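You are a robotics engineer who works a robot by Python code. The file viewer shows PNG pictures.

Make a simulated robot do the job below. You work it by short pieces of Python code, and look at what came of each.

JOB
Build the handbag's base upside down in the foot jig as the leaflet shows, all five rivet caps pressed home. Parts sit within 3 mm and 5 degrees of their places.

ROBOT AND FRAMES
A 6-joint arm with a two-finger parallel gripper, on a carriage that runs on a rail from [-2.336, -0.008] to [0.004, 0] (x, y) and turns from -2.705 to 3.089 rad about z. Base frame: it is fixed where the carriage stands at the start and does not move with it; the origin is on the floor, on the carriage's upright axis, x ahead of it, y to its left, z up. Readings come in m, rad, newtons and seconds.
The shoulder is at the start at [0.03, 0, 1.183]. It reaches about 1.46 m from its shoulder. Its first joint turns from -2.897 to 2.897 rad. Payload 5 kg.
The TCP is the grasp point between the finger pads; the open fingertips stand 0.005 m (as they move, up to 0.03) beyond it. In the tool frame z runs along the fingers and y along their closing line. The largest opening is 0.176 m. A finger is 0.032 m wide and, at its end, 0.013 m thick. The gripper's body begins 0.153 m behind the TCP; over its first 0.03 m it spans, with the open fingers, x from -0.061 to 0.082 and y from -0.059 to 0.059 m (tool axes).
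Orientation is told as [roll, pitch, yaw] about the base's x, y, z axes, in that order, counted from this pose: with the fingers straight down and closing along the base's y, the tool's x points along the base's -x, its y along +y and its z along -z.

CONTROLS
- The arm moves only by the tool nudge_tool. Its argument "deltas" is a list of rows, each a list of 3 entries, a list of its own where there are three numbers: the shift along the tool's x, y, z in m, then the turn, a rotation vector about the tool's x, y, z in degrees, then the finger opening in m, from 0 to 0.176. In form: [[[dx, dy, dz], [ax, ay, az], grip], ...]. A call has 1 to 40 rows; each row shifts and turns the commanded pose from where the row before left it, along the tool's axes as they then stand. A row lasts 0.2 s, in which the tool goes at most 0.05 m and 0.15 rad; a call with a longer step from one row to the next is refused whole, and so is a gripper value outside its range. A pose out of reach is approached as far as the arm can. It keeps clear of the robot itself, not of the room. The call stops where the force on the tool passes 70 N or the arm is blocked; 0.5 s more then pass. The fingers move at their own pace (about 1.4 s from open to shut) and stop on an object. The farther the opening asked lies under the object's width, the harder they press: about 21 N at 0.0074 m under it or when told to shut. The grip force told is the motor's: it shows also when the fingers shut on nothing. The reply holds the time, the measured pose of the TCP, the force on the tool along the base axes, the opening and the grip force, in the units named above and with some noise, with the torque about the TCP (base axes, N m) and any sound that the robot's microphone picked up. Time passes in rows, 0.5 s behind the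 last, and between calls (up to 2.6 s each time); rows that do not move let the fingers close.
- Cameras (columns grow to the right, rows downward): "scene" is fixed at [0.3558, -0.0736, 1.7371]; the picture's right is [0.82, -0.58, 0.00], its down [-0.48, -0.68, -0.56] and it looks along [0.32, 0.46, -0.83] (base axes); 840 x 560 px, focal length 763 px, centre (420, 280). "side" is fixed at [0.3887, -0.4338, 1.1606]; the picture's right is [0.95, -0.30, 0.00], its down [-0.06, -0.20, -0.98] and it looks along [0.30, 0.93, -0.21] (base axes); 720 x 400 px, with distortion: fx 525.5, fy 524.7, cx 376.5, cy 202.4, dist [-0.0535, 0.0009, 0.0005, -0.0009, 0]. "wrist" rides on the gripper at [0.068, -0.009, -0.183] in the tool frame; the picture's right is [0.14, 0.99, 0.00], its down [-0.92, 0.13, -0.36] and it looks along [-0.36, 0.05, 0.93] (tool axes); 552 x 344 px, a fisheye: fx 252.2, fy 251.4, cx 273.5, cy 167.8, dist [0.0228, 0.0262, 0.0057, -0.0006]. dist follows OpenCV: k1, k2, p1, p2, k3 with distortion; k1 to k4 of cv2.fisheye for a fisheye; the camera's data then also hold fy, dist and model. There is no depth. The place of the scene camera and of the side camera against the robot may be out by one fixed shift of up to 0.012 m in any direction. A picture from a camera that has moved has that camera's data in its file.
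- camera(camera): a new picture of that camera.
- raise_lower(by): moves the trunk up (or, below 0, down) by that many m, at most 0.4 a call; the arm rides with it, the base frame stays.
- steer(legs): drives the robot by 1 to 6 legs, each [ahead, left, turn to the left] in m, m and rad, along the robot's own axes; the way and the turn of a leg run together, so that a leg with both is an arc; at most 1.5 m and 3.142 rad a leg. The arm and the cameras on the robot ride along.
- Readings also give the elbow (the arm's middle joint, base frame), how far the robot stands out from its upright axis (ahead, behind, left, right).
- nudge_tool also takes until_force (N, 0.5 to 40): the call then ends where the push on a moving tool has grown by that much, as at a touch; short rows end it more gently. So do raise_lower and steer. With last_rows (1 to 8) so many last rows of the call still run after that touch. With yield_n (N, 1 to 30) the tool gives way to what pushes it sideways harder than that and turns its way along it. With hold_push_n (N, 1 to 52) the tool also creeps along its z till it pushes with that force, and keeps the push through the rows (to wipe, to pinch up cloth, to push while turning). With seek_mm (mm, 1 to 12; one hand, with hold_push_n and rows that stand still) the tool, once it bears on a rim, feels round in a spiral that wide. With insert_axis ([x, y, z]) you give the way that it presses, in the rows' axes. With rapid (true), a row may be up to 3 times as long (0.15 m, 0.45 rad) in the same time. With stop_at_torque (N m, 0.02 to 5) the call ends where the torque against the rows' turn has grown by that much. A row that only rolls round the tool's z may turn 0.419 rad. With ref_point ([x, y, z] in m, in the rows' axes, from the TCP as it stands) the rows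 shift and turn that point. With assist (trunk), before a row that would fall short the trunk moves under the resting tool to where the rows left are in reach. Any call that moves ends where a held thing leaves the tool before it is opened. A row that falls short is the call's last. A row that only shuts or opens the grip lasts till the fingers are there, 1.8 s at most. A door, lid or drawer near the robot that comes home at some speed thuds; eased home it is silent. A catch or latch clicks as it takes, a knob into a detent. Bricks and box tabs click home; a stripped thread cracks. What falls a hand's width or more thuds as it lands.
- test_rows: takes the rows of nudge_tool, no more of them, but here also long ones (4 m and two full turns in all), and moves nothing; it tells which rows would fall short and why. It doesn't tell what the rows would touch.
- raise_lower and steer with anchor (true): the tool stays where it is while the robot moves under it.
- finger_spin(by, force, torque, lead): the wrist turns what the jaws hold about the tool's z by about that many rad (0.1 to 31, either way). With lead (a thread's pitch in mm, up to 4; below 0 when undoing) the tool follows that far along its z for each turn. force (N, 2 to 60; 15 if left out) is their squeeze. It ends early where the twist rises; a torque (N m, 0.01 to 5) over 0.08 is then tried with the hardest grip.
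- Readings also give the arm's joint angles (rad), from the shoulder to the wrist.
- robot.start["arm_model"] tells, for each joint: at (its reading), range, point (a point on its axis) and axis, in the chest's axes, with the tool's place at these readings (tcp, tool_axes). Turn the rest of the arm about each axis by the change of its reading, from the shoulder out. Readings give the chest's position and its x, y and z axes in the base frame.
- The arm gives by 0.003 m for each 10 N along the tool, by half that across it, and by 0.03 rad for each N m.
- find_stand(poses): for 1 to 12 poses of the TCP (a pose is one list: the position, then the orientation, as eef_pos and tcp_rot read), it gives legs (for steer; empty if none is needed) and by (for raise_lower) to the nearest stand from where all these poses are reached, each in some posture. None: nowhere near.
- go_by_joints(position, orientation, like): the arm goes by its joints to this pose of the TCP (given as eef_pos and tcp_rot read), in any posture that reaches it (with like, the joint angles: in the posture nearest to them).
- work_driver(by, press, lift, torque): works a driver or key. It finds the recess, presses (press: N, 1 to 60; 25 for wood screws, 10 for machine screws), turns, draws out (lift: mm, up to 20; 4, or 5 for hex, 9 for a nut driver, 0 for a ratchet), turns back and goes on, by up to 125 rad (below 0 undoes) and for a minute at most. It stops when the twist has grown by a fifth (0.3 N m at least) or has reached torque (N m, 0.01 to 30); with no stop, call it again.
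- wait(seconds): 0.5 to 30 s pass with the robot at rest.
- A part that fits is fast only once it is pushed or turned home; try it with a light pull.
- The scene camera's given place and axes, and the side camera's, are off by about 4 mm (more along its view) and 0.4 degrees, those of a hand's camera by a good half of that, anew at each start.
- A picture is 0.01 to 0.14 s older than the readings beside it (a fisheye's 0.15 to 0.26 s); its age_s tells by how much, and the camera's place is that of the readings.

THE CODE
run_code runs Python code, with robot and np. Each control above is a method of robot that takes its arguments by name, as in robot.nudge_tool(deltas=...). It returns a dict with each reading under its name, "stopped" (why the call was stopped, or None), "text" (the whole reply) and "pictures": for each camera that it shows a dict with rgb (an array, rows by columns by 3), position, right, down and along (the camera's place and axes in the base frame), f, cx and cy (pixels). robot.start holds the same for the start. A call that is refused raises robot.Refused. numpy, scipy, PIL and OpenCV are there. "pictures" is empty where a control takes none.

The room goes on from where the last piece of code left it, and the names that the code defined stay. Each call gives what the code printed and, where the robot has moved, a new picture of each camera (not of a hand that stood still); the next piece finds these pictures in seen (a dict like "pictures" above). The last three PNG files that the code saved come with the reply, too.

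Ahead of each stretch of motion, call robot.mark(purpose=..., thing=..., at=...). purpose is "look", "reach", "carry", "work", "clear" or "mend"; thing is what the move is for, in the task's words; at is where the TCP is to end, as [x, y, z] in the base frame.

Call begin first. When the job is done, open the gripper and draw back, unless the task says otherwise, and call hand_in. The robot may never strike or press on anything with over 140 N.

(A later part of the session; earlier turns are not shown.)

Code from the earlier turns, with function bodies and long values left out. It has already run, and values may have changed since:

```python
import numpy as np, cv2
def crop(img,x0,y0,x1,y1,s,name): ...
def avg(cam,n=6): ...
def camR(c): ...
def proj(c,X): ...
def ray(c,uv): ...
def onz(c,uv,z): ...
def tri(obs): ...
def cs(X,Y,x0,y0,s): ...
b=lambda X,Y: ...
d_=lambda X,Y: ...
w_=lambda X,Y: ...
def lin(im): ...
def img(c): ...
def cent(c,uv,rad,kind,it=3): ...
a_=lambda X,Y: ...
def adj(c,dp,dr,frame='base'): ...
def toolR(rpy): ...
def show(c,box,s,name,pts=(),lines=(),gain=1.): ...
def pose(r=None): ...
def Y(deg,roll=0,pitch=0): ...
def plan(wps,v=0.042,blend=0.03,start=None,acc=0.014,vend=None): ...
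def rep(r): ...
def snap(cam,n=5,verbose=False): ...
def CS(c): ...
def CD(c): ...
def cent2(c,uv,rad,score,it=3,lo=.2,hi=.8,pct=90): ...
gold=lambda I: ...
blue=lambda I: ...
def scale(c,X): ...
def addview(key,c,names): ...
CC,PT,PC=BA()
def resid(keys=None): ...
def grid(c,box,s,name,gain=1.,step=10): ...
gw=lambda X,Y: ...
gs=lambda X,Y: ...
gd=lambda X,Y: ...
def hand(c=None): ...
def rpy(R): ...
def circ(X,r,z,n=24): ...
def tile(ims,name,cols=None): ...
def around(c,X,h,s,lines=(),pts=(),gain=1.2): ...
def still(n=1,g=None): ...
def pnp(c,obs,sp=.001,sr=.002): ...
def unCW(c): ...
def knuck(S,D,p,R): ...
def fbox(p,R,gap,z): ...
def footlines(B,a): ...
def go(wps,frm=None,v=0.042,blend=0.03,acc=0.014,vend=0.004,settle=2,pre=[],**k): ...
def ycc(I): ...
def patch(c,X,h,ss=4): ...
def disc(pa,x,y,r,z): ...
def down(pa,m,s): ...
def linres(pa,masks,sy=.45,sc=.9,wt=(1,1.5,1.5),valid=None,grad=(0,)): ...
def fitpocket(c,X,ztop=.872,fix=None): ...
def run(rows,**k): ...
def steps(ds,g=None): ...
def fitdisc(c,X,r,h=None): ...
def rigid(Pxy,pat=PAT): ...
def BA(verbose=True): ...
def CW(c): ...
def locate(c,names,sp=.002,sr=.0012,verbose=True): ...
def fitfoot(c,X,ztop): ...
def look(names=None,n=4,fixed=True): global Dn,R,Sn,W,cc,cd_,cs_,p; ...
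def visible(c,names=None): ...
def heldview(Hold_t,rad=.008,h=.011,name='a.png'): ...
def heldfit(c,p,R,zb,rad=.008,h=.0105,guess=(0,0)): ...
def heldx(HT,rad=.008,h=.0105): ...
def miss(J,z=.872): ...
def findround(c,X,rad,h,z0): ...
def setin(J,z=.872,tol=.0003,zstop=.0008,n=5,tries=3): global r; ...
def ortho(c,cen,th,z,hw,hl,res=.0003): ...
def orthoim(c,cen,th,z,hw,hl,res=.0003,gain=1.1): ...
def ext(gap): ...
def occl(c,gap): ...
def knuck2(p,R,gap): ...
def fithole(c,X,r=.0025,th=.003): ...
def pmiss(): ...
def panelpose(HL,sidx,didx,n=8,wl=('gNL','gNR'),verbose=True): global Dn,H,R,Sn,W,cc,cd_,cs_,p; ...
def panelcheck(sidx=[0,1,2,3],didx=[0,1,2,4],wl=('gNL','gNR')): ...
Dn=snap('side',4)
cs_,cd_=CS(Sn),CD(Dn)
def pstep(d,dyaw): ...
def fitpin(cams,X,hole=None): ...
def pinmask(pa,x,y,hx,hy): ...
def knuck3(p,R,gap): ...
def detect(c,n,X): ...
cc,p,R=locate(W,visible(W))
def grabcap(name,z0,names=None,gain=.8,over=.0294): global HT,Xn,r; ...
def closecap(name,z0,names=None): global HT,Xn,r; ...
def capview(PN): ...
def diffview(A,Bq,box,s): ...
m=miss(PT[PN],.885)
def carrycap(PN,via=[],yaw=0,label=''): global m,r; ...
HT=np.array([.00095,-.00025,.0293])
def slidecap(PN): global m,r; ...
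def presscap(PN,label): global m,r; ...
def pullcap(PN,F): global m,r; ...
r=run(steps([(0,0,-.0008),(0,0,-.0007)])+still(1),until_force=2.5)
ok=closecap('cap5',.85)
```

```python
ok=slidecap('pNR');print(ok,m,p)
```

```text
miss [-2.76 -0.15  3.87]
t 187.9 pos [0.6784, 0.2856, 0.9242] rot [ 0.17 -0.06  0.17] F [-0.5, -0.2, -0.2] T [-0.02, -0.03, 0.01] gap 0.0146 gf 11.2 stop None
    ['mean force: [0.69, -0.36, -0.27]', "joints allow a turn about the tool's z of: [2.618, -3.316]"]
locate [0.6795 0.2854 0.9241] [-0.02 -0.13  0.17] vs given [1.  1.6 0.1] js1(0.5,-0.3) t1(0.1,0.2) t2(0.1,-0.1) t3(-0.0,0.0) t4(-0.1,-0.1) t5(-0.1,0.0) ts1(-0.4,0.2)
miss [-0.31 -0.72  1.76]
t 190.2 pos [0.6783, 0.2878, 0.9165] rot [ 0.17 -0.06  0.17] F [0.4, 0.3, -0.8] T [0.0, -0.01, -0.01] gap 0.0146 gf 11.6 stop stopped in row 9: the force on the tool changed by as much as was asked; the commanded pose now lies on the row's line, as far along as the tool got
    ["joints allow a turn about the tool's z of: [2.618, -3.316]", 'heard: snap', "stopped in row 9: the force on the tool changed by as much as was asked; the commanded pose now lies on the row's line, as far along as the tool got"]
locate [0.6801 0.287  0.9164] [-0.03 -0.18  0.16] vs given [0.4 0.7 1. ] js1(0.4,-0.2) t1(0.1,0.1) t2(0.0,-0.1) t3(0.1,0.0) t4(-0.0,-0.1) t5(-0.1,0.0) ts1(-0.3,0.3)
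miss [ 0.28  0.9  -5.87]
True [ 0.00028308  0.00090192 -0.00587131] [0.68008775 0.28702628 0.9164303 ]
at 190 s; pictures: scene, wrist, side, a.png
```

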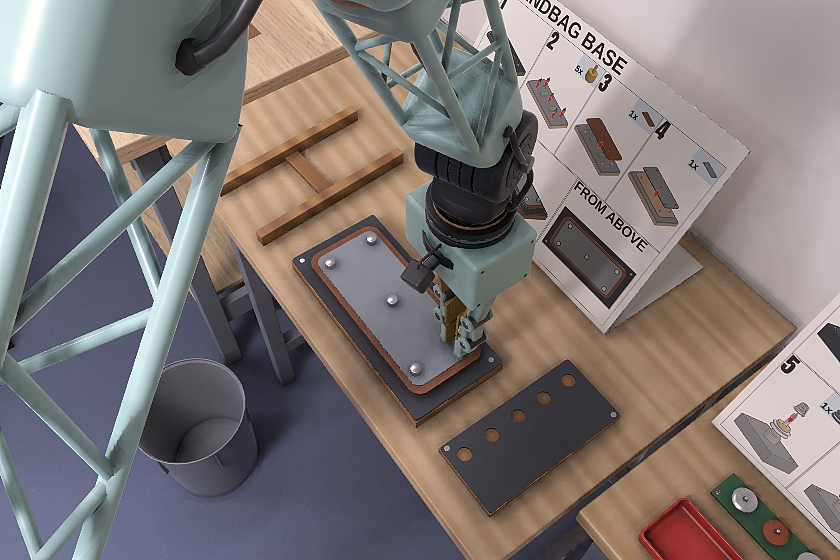

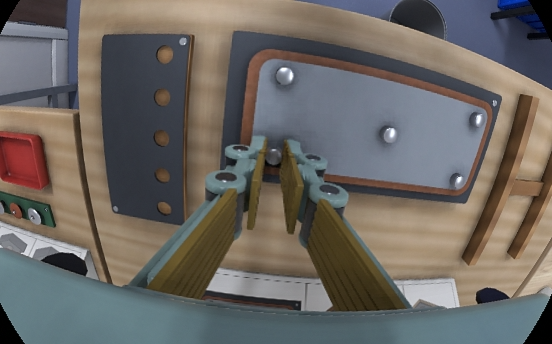

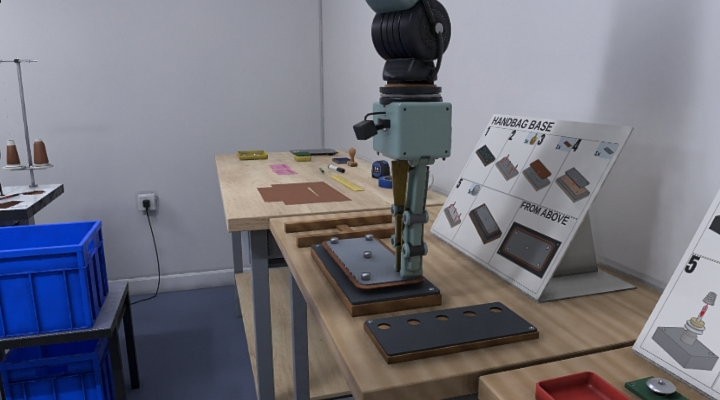

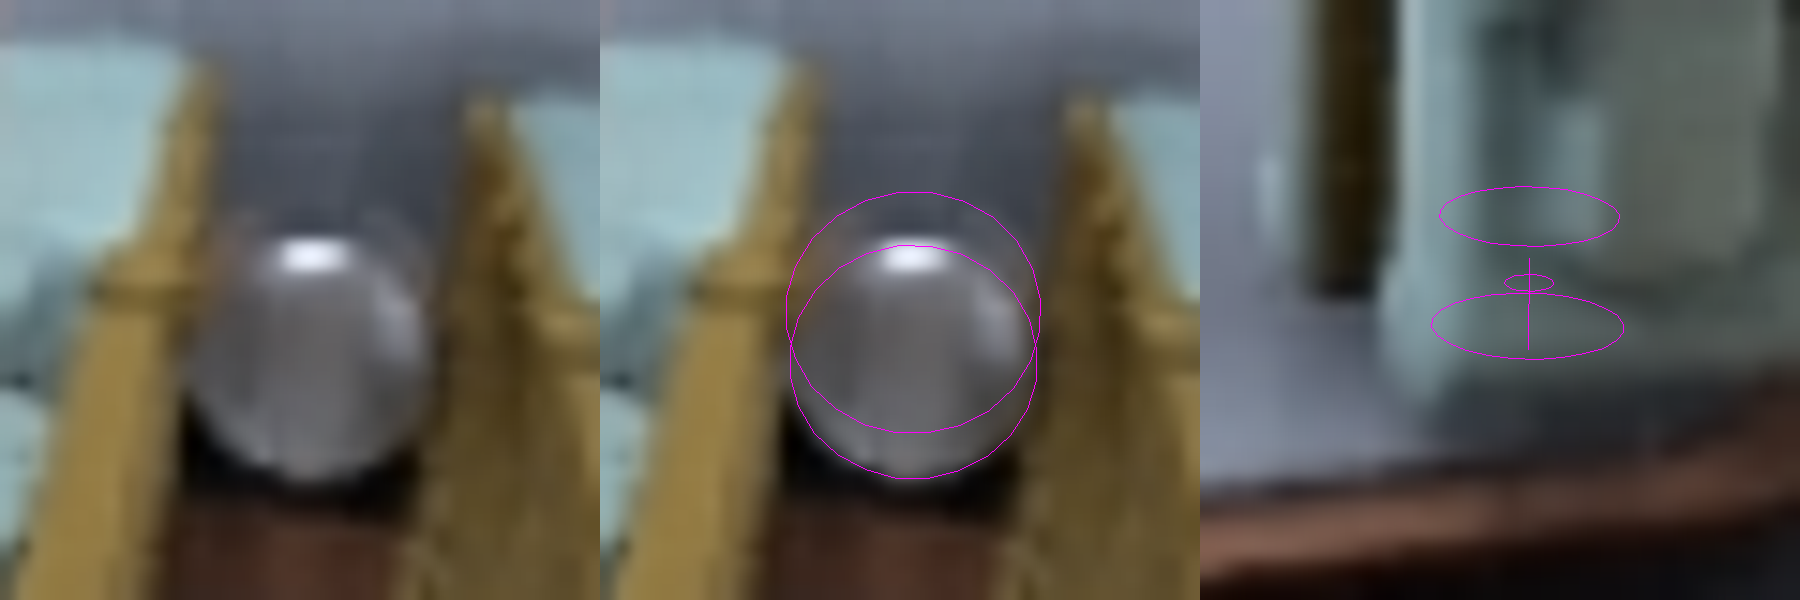

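```python
s=presscap('pNR','rivet cap 5');print(s,m,p,r['wrist_force'])
```

```text
t 192.7 pos [0.6779, 0.2856, 0.9139] rot [ 0.23 -0.29  0.17] F [0.8, 1.3, 15.4] T [0.03, 0.04, 0.0] gap 0.0146 gf 20.4 stop None
    ["joints allow a turn about the tool's z of: [2.618, -3.316]"]
locate [0.6796 0.2861 0.9141] [ 0.15 -0.36  0.14] vs given [0.5 1.  0.4] js1(0.4,-0.4) t1(0.1,0.2) t2(0.1,-0.0) t3(0.0,-0.1) t4(-0.1,-0.0) t5(-0.1,0.0) ts1(-0.3,0.2)
miss [-0.07  0.05 -0.78]
False [-6.76148357e-05  4.53651326e-05 -7.77081337e-04] [0.67964414 0.28607807 0.91412668] [0.8, 1.3, 15.4]
at 193 s; pictures: scene, wrist, side, a.png
```

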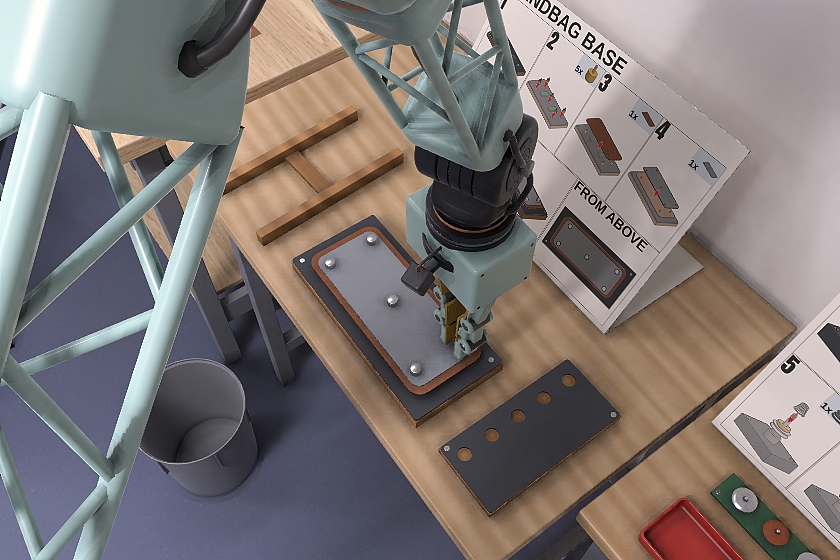

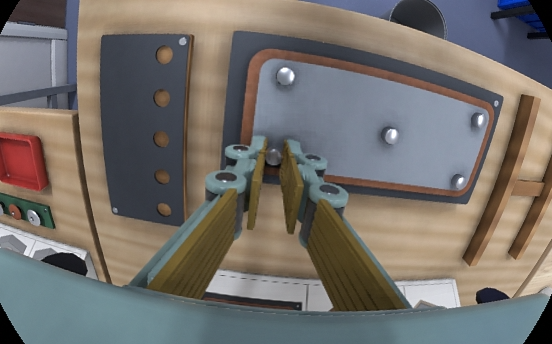

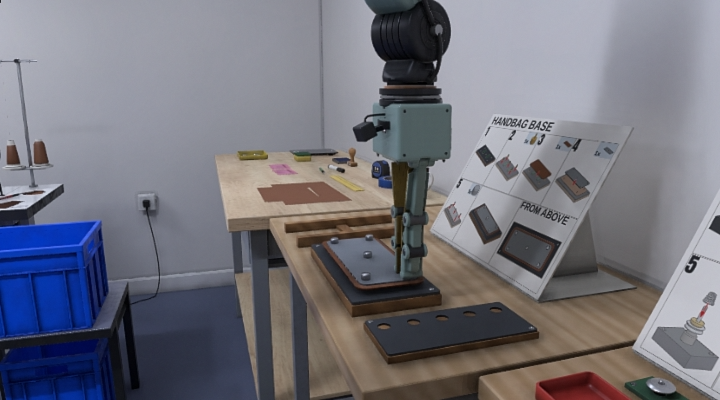

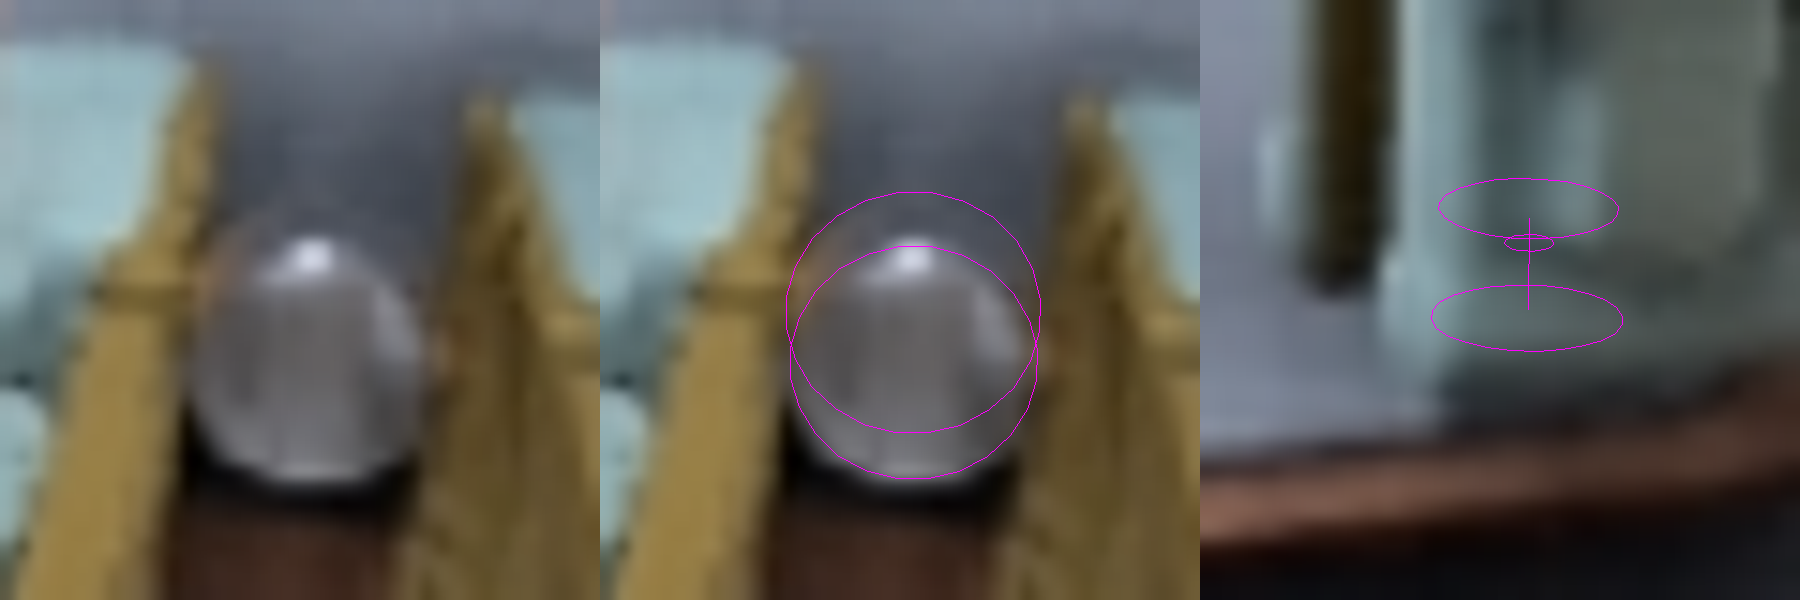

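```python
z0_=p[2];Dp=snap('side',4);up=15.4*.00041+.002
r=run(steps([(0,0,up*.45),(0,0,up*.4),(0,0,up*.15)])+still(3));look(n=4);lift=p[2]-z0_;print('lift mm',round(lift*1e3,2))
tile([diffview(Dp,Dn,(300,215,460,305),6),show(cd_,(300,215,460,305),6,None,gain=1.4)],'a.png')
```

```text
t 194.0 pos [0.6775, 0.2867, 0.9148] rot [-0.06  0.    0.23] F [-0.3, 0.3, -0.8] T [-0.03, -0.02, 0.01] gap 0.0146 gf 20.7 stop None
    ['mean force: [-0.02, -0.38, -1.23]', "joints allow a turn about the tool's z of: [2.618, -3.316]"]
locate [0.6799 0.2861 0.9151] [-0.02 -0.2   0.15] vs given [0.4 0.6 0.2] js1(0.5,0.0) t1(0.1,0.2) t2(0.0,-0.1) t3(0.0,-0.1) t4(0.0,-0.0) t5(-0.2,0.0) ts1(-0.3,0.3)
lift mm 0.93
at 194 s; pictures: scene, wrist, side, a.png
```

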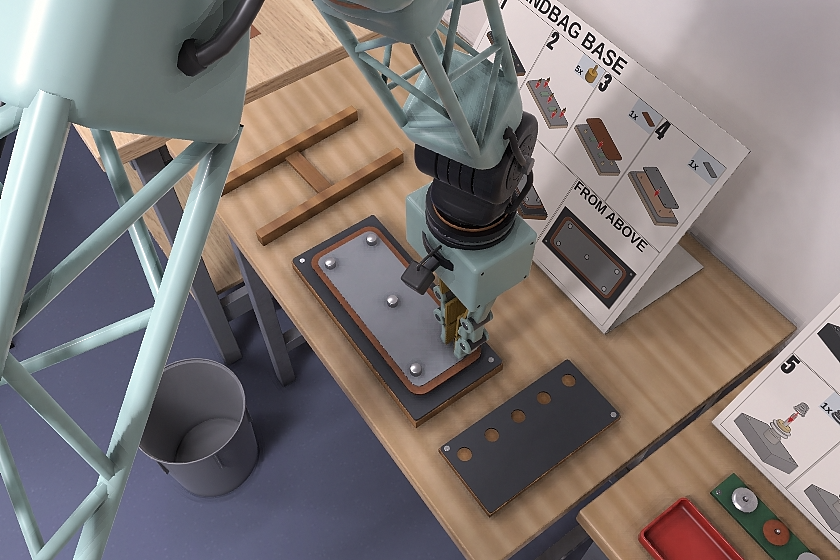

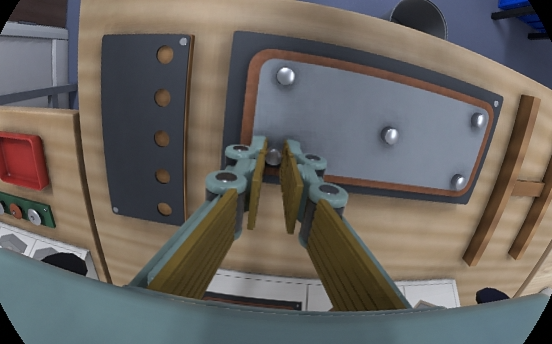

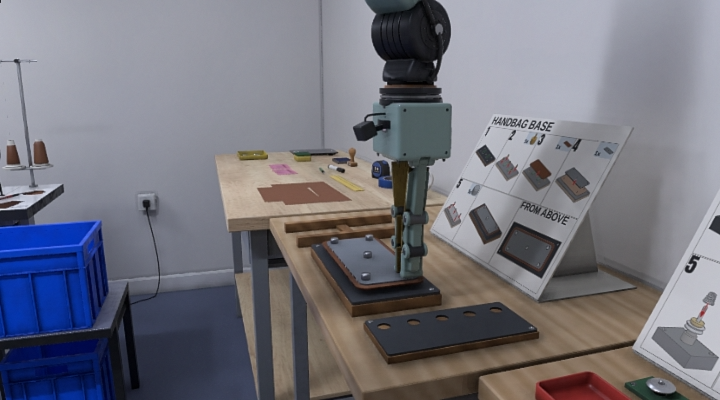

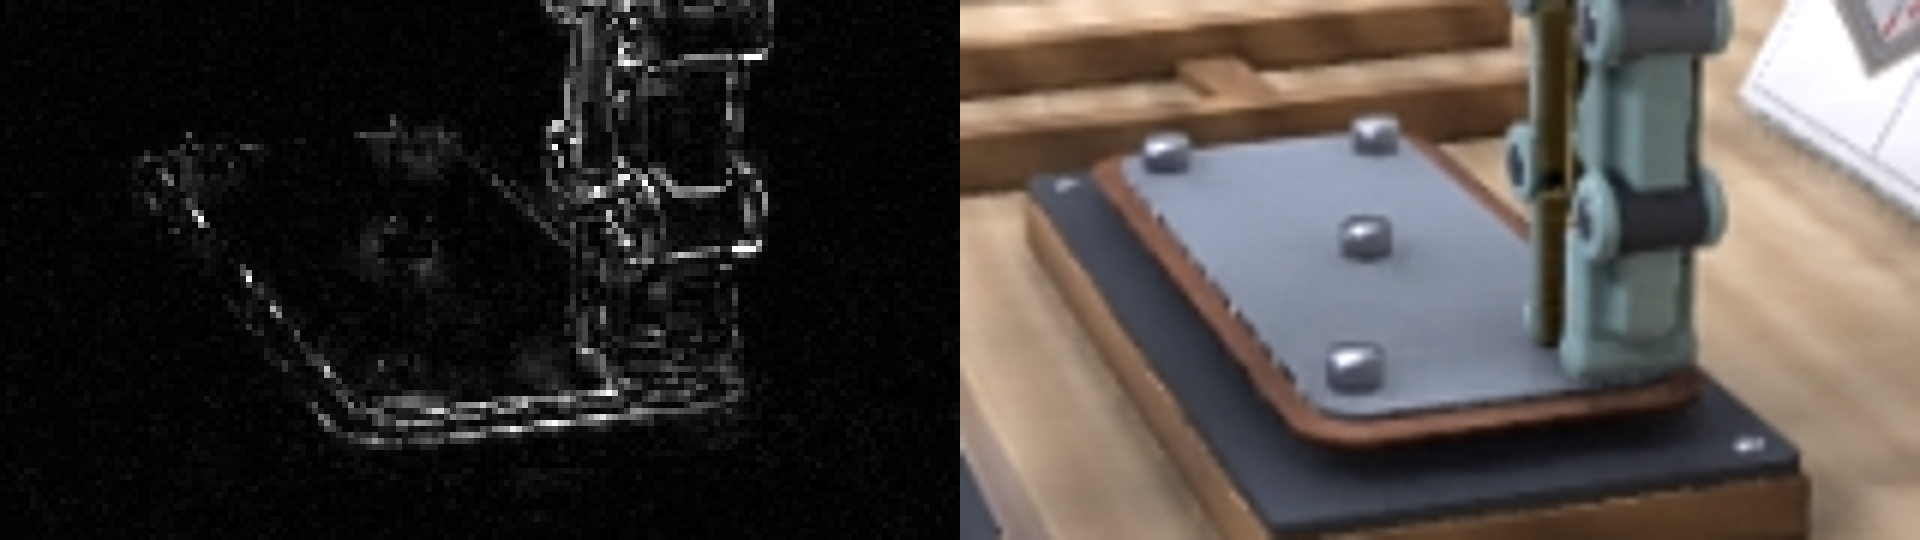

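```python
robot.mark(purpose='clear',thing='rivet cap 5',at=[0.68,0.286,1.06])
r=run(steps([(0,0,-.0008)])+steps([(0,0,.0003)],0.03)+still(1,0.03))
r=go([((p[0],p[1],0.95),None,0.04),((p[0],p[1],1.06),None,0.07)],frm=p,blend=0.02,settle=3)
W=snap('wrist',6);Sn=snap('scene',6);Dn=snap('side',6);cs_,cd_=CS(Sn),CD(Dn)
tile([show(cs_,(280,205,515,430),4,None,gain=1.2),show(cd_,(300,215,460,325),6,None,gain=1.4)],'a.png')
```

```text
t 194.9 pos [0.6777, 0.2869, 0.9156] rot [0.06 0.   0.23] F [-0.3, -0.3, 0.1] T [0.03, -0.02, -0.01] gap 0.0301 gf 0.1 stop None
    ["joints allow a turn about the tool's z of: [2.618, -3.316]"]
t 197.0 pos [0.6798, 0.2853, 1.0607] rot [-0.06 -0.11  0.23] F [-0.5, 0.1, 0.0] T [0.02, -0.01, 0.0] gap 0.0699 gf 0.0 stop None
    ['mean force: [-0.18, -0.21, 0.23]', "joints allow a turn about the tool's z of: [2.618, -3.316]"]
   hand [0.6812 0.2853 1.0625] [-0.02 -0.27  0.15] err mm [ 1.3 -0.8  2.5]
at 197 s; pictures: scene, wrist, side, a.png
```

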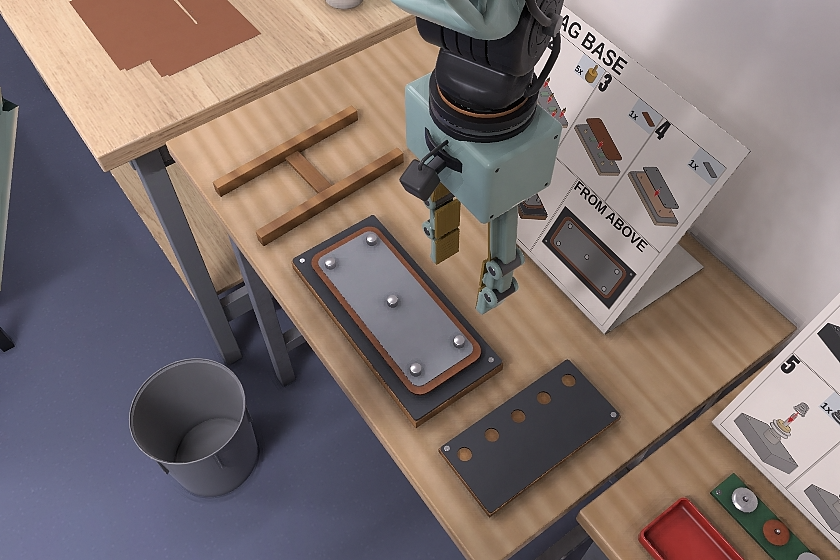

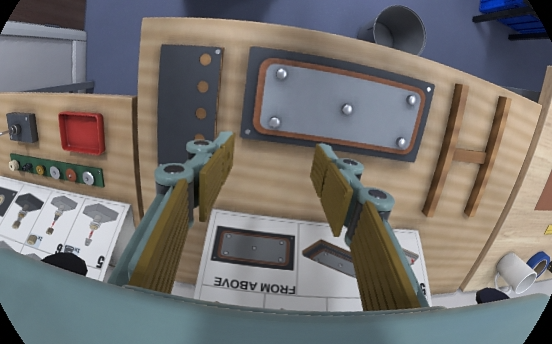

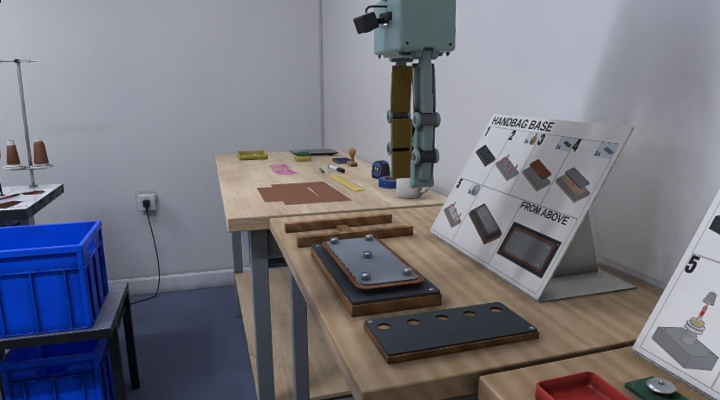

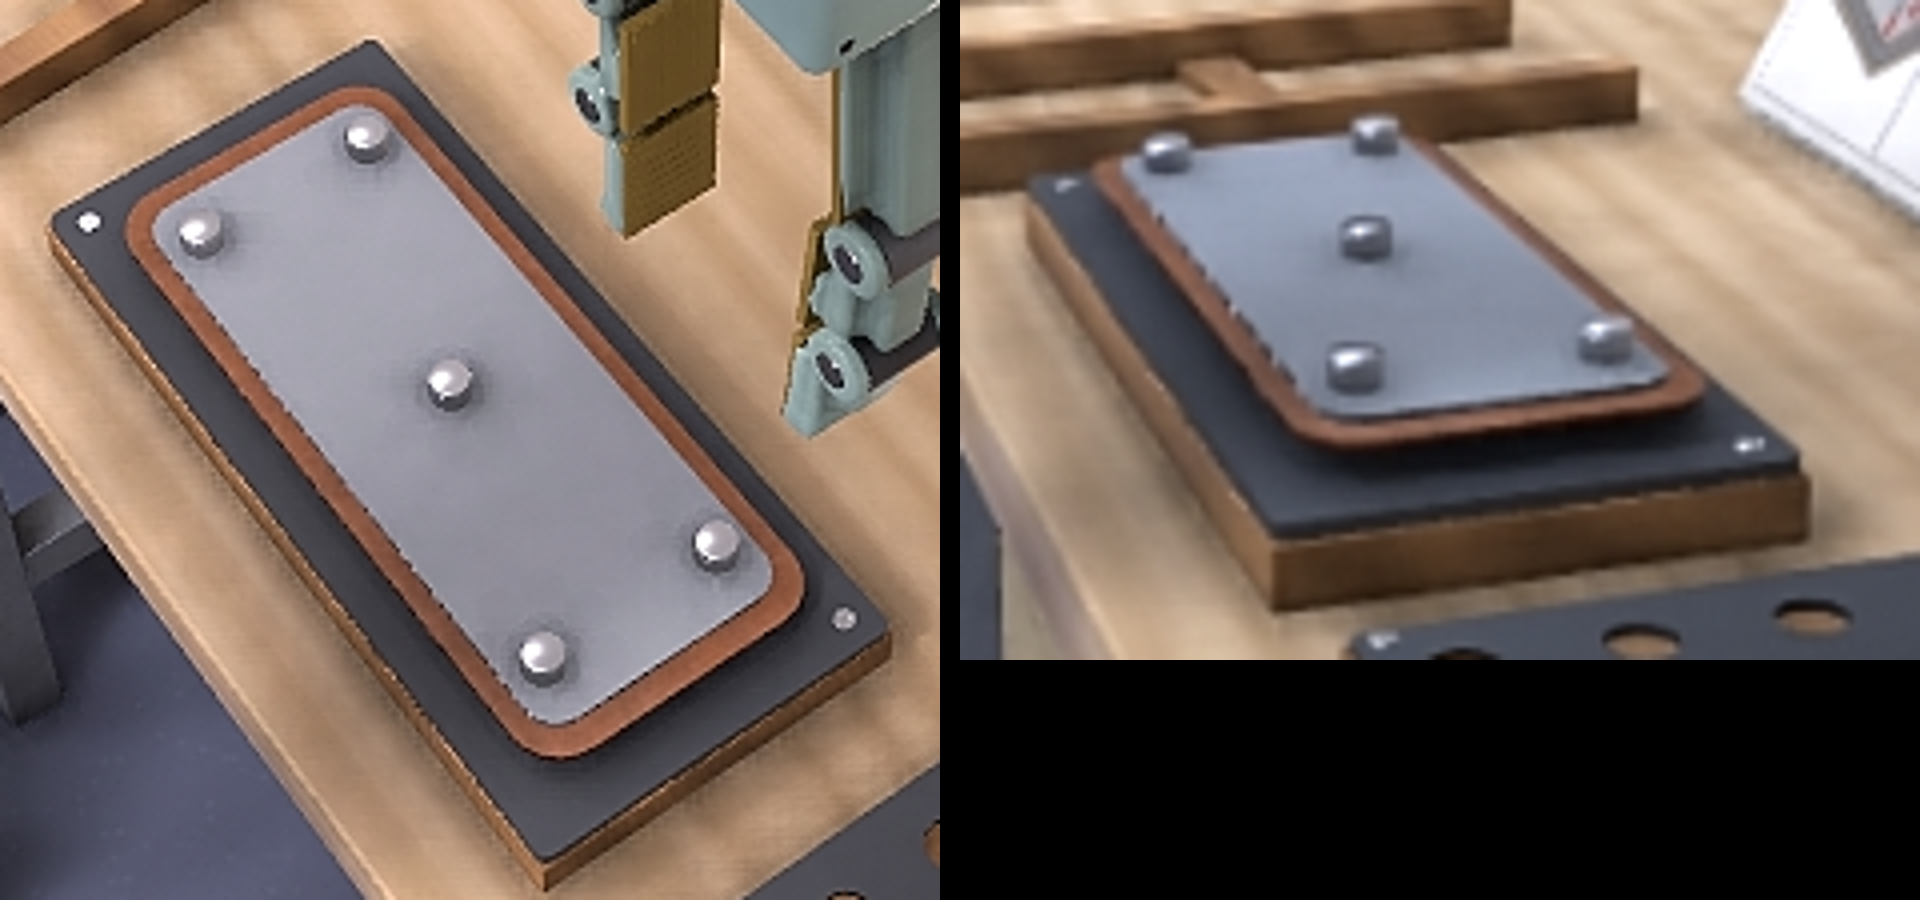

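```python
ims=[];ims2=[]
for k in ['FL','FR','C','NL','NR']:
    J=np.r_[PT['j'+k][:2],.8856];L=[circ(J,.0075,.8856),circ(J,.007,.8946)]
    ims.append(around(cs_,J+[0,0,.004],12,14,L,gain=1.2));ims2.append(around(cd_,J+[0,0,.004],12,14,L,gain=1.4))
tile(ims,'a.png');tile(ims2,'b.png')
from PIL import Image
s0=robot.start['pictures']['scene']['rgb'].astype(float);s1=np.asarray(Sn['rgb'],float)
Image.fromarray(np.hstack([s0,np.clip(np.abs(s1-s0)*3,0,255)]).astype(np.uint8)).save('c.png')
```

```text
at 197 s; pictures: a.png, b.png, c.png
```

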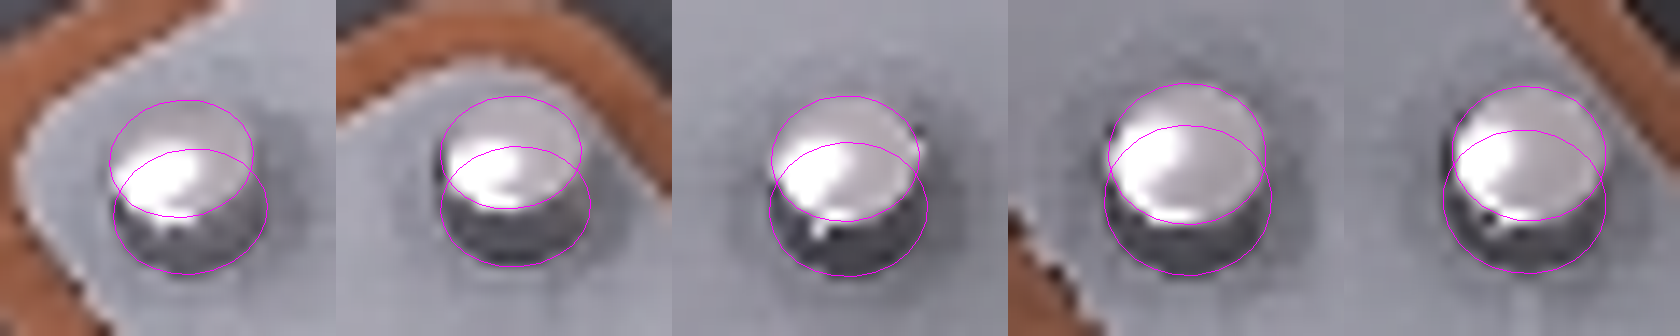

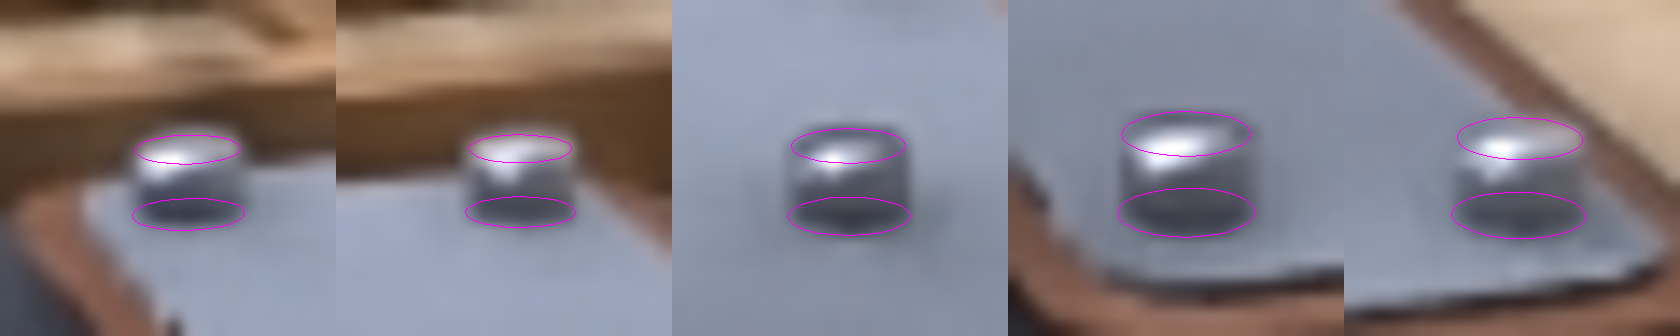

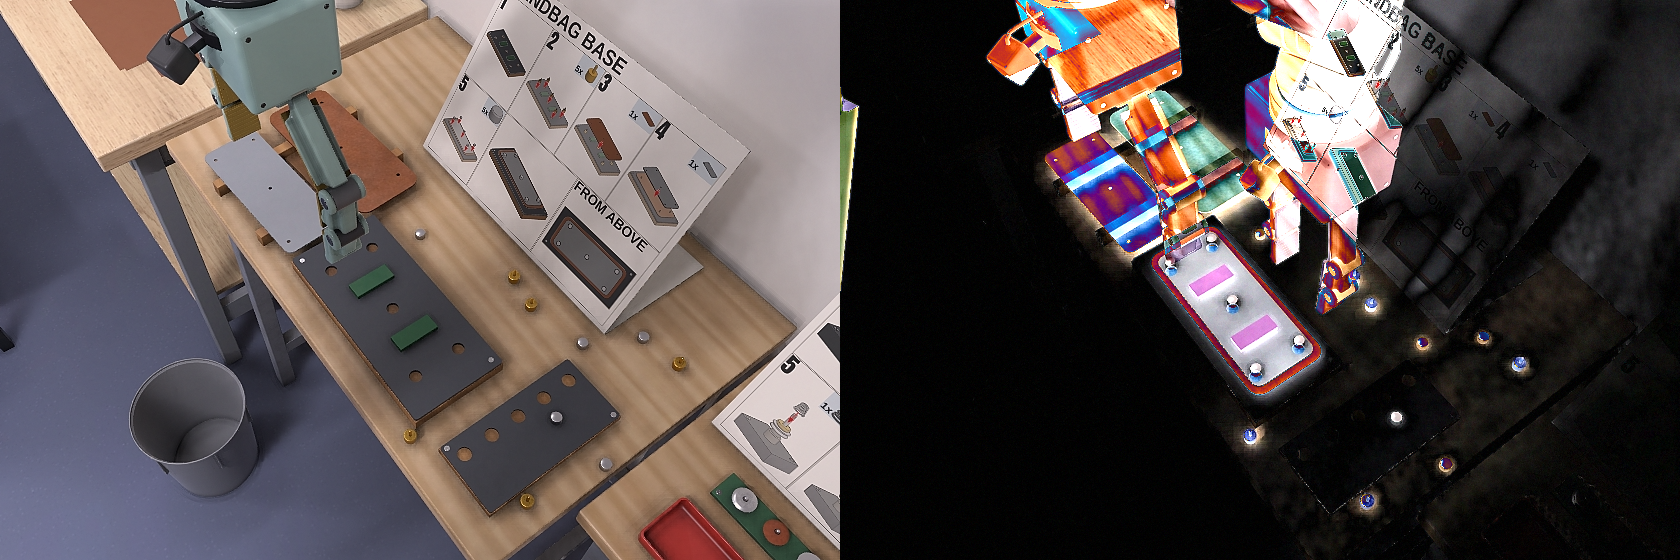

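Request:
hand_in()

```text
Handed in.
```

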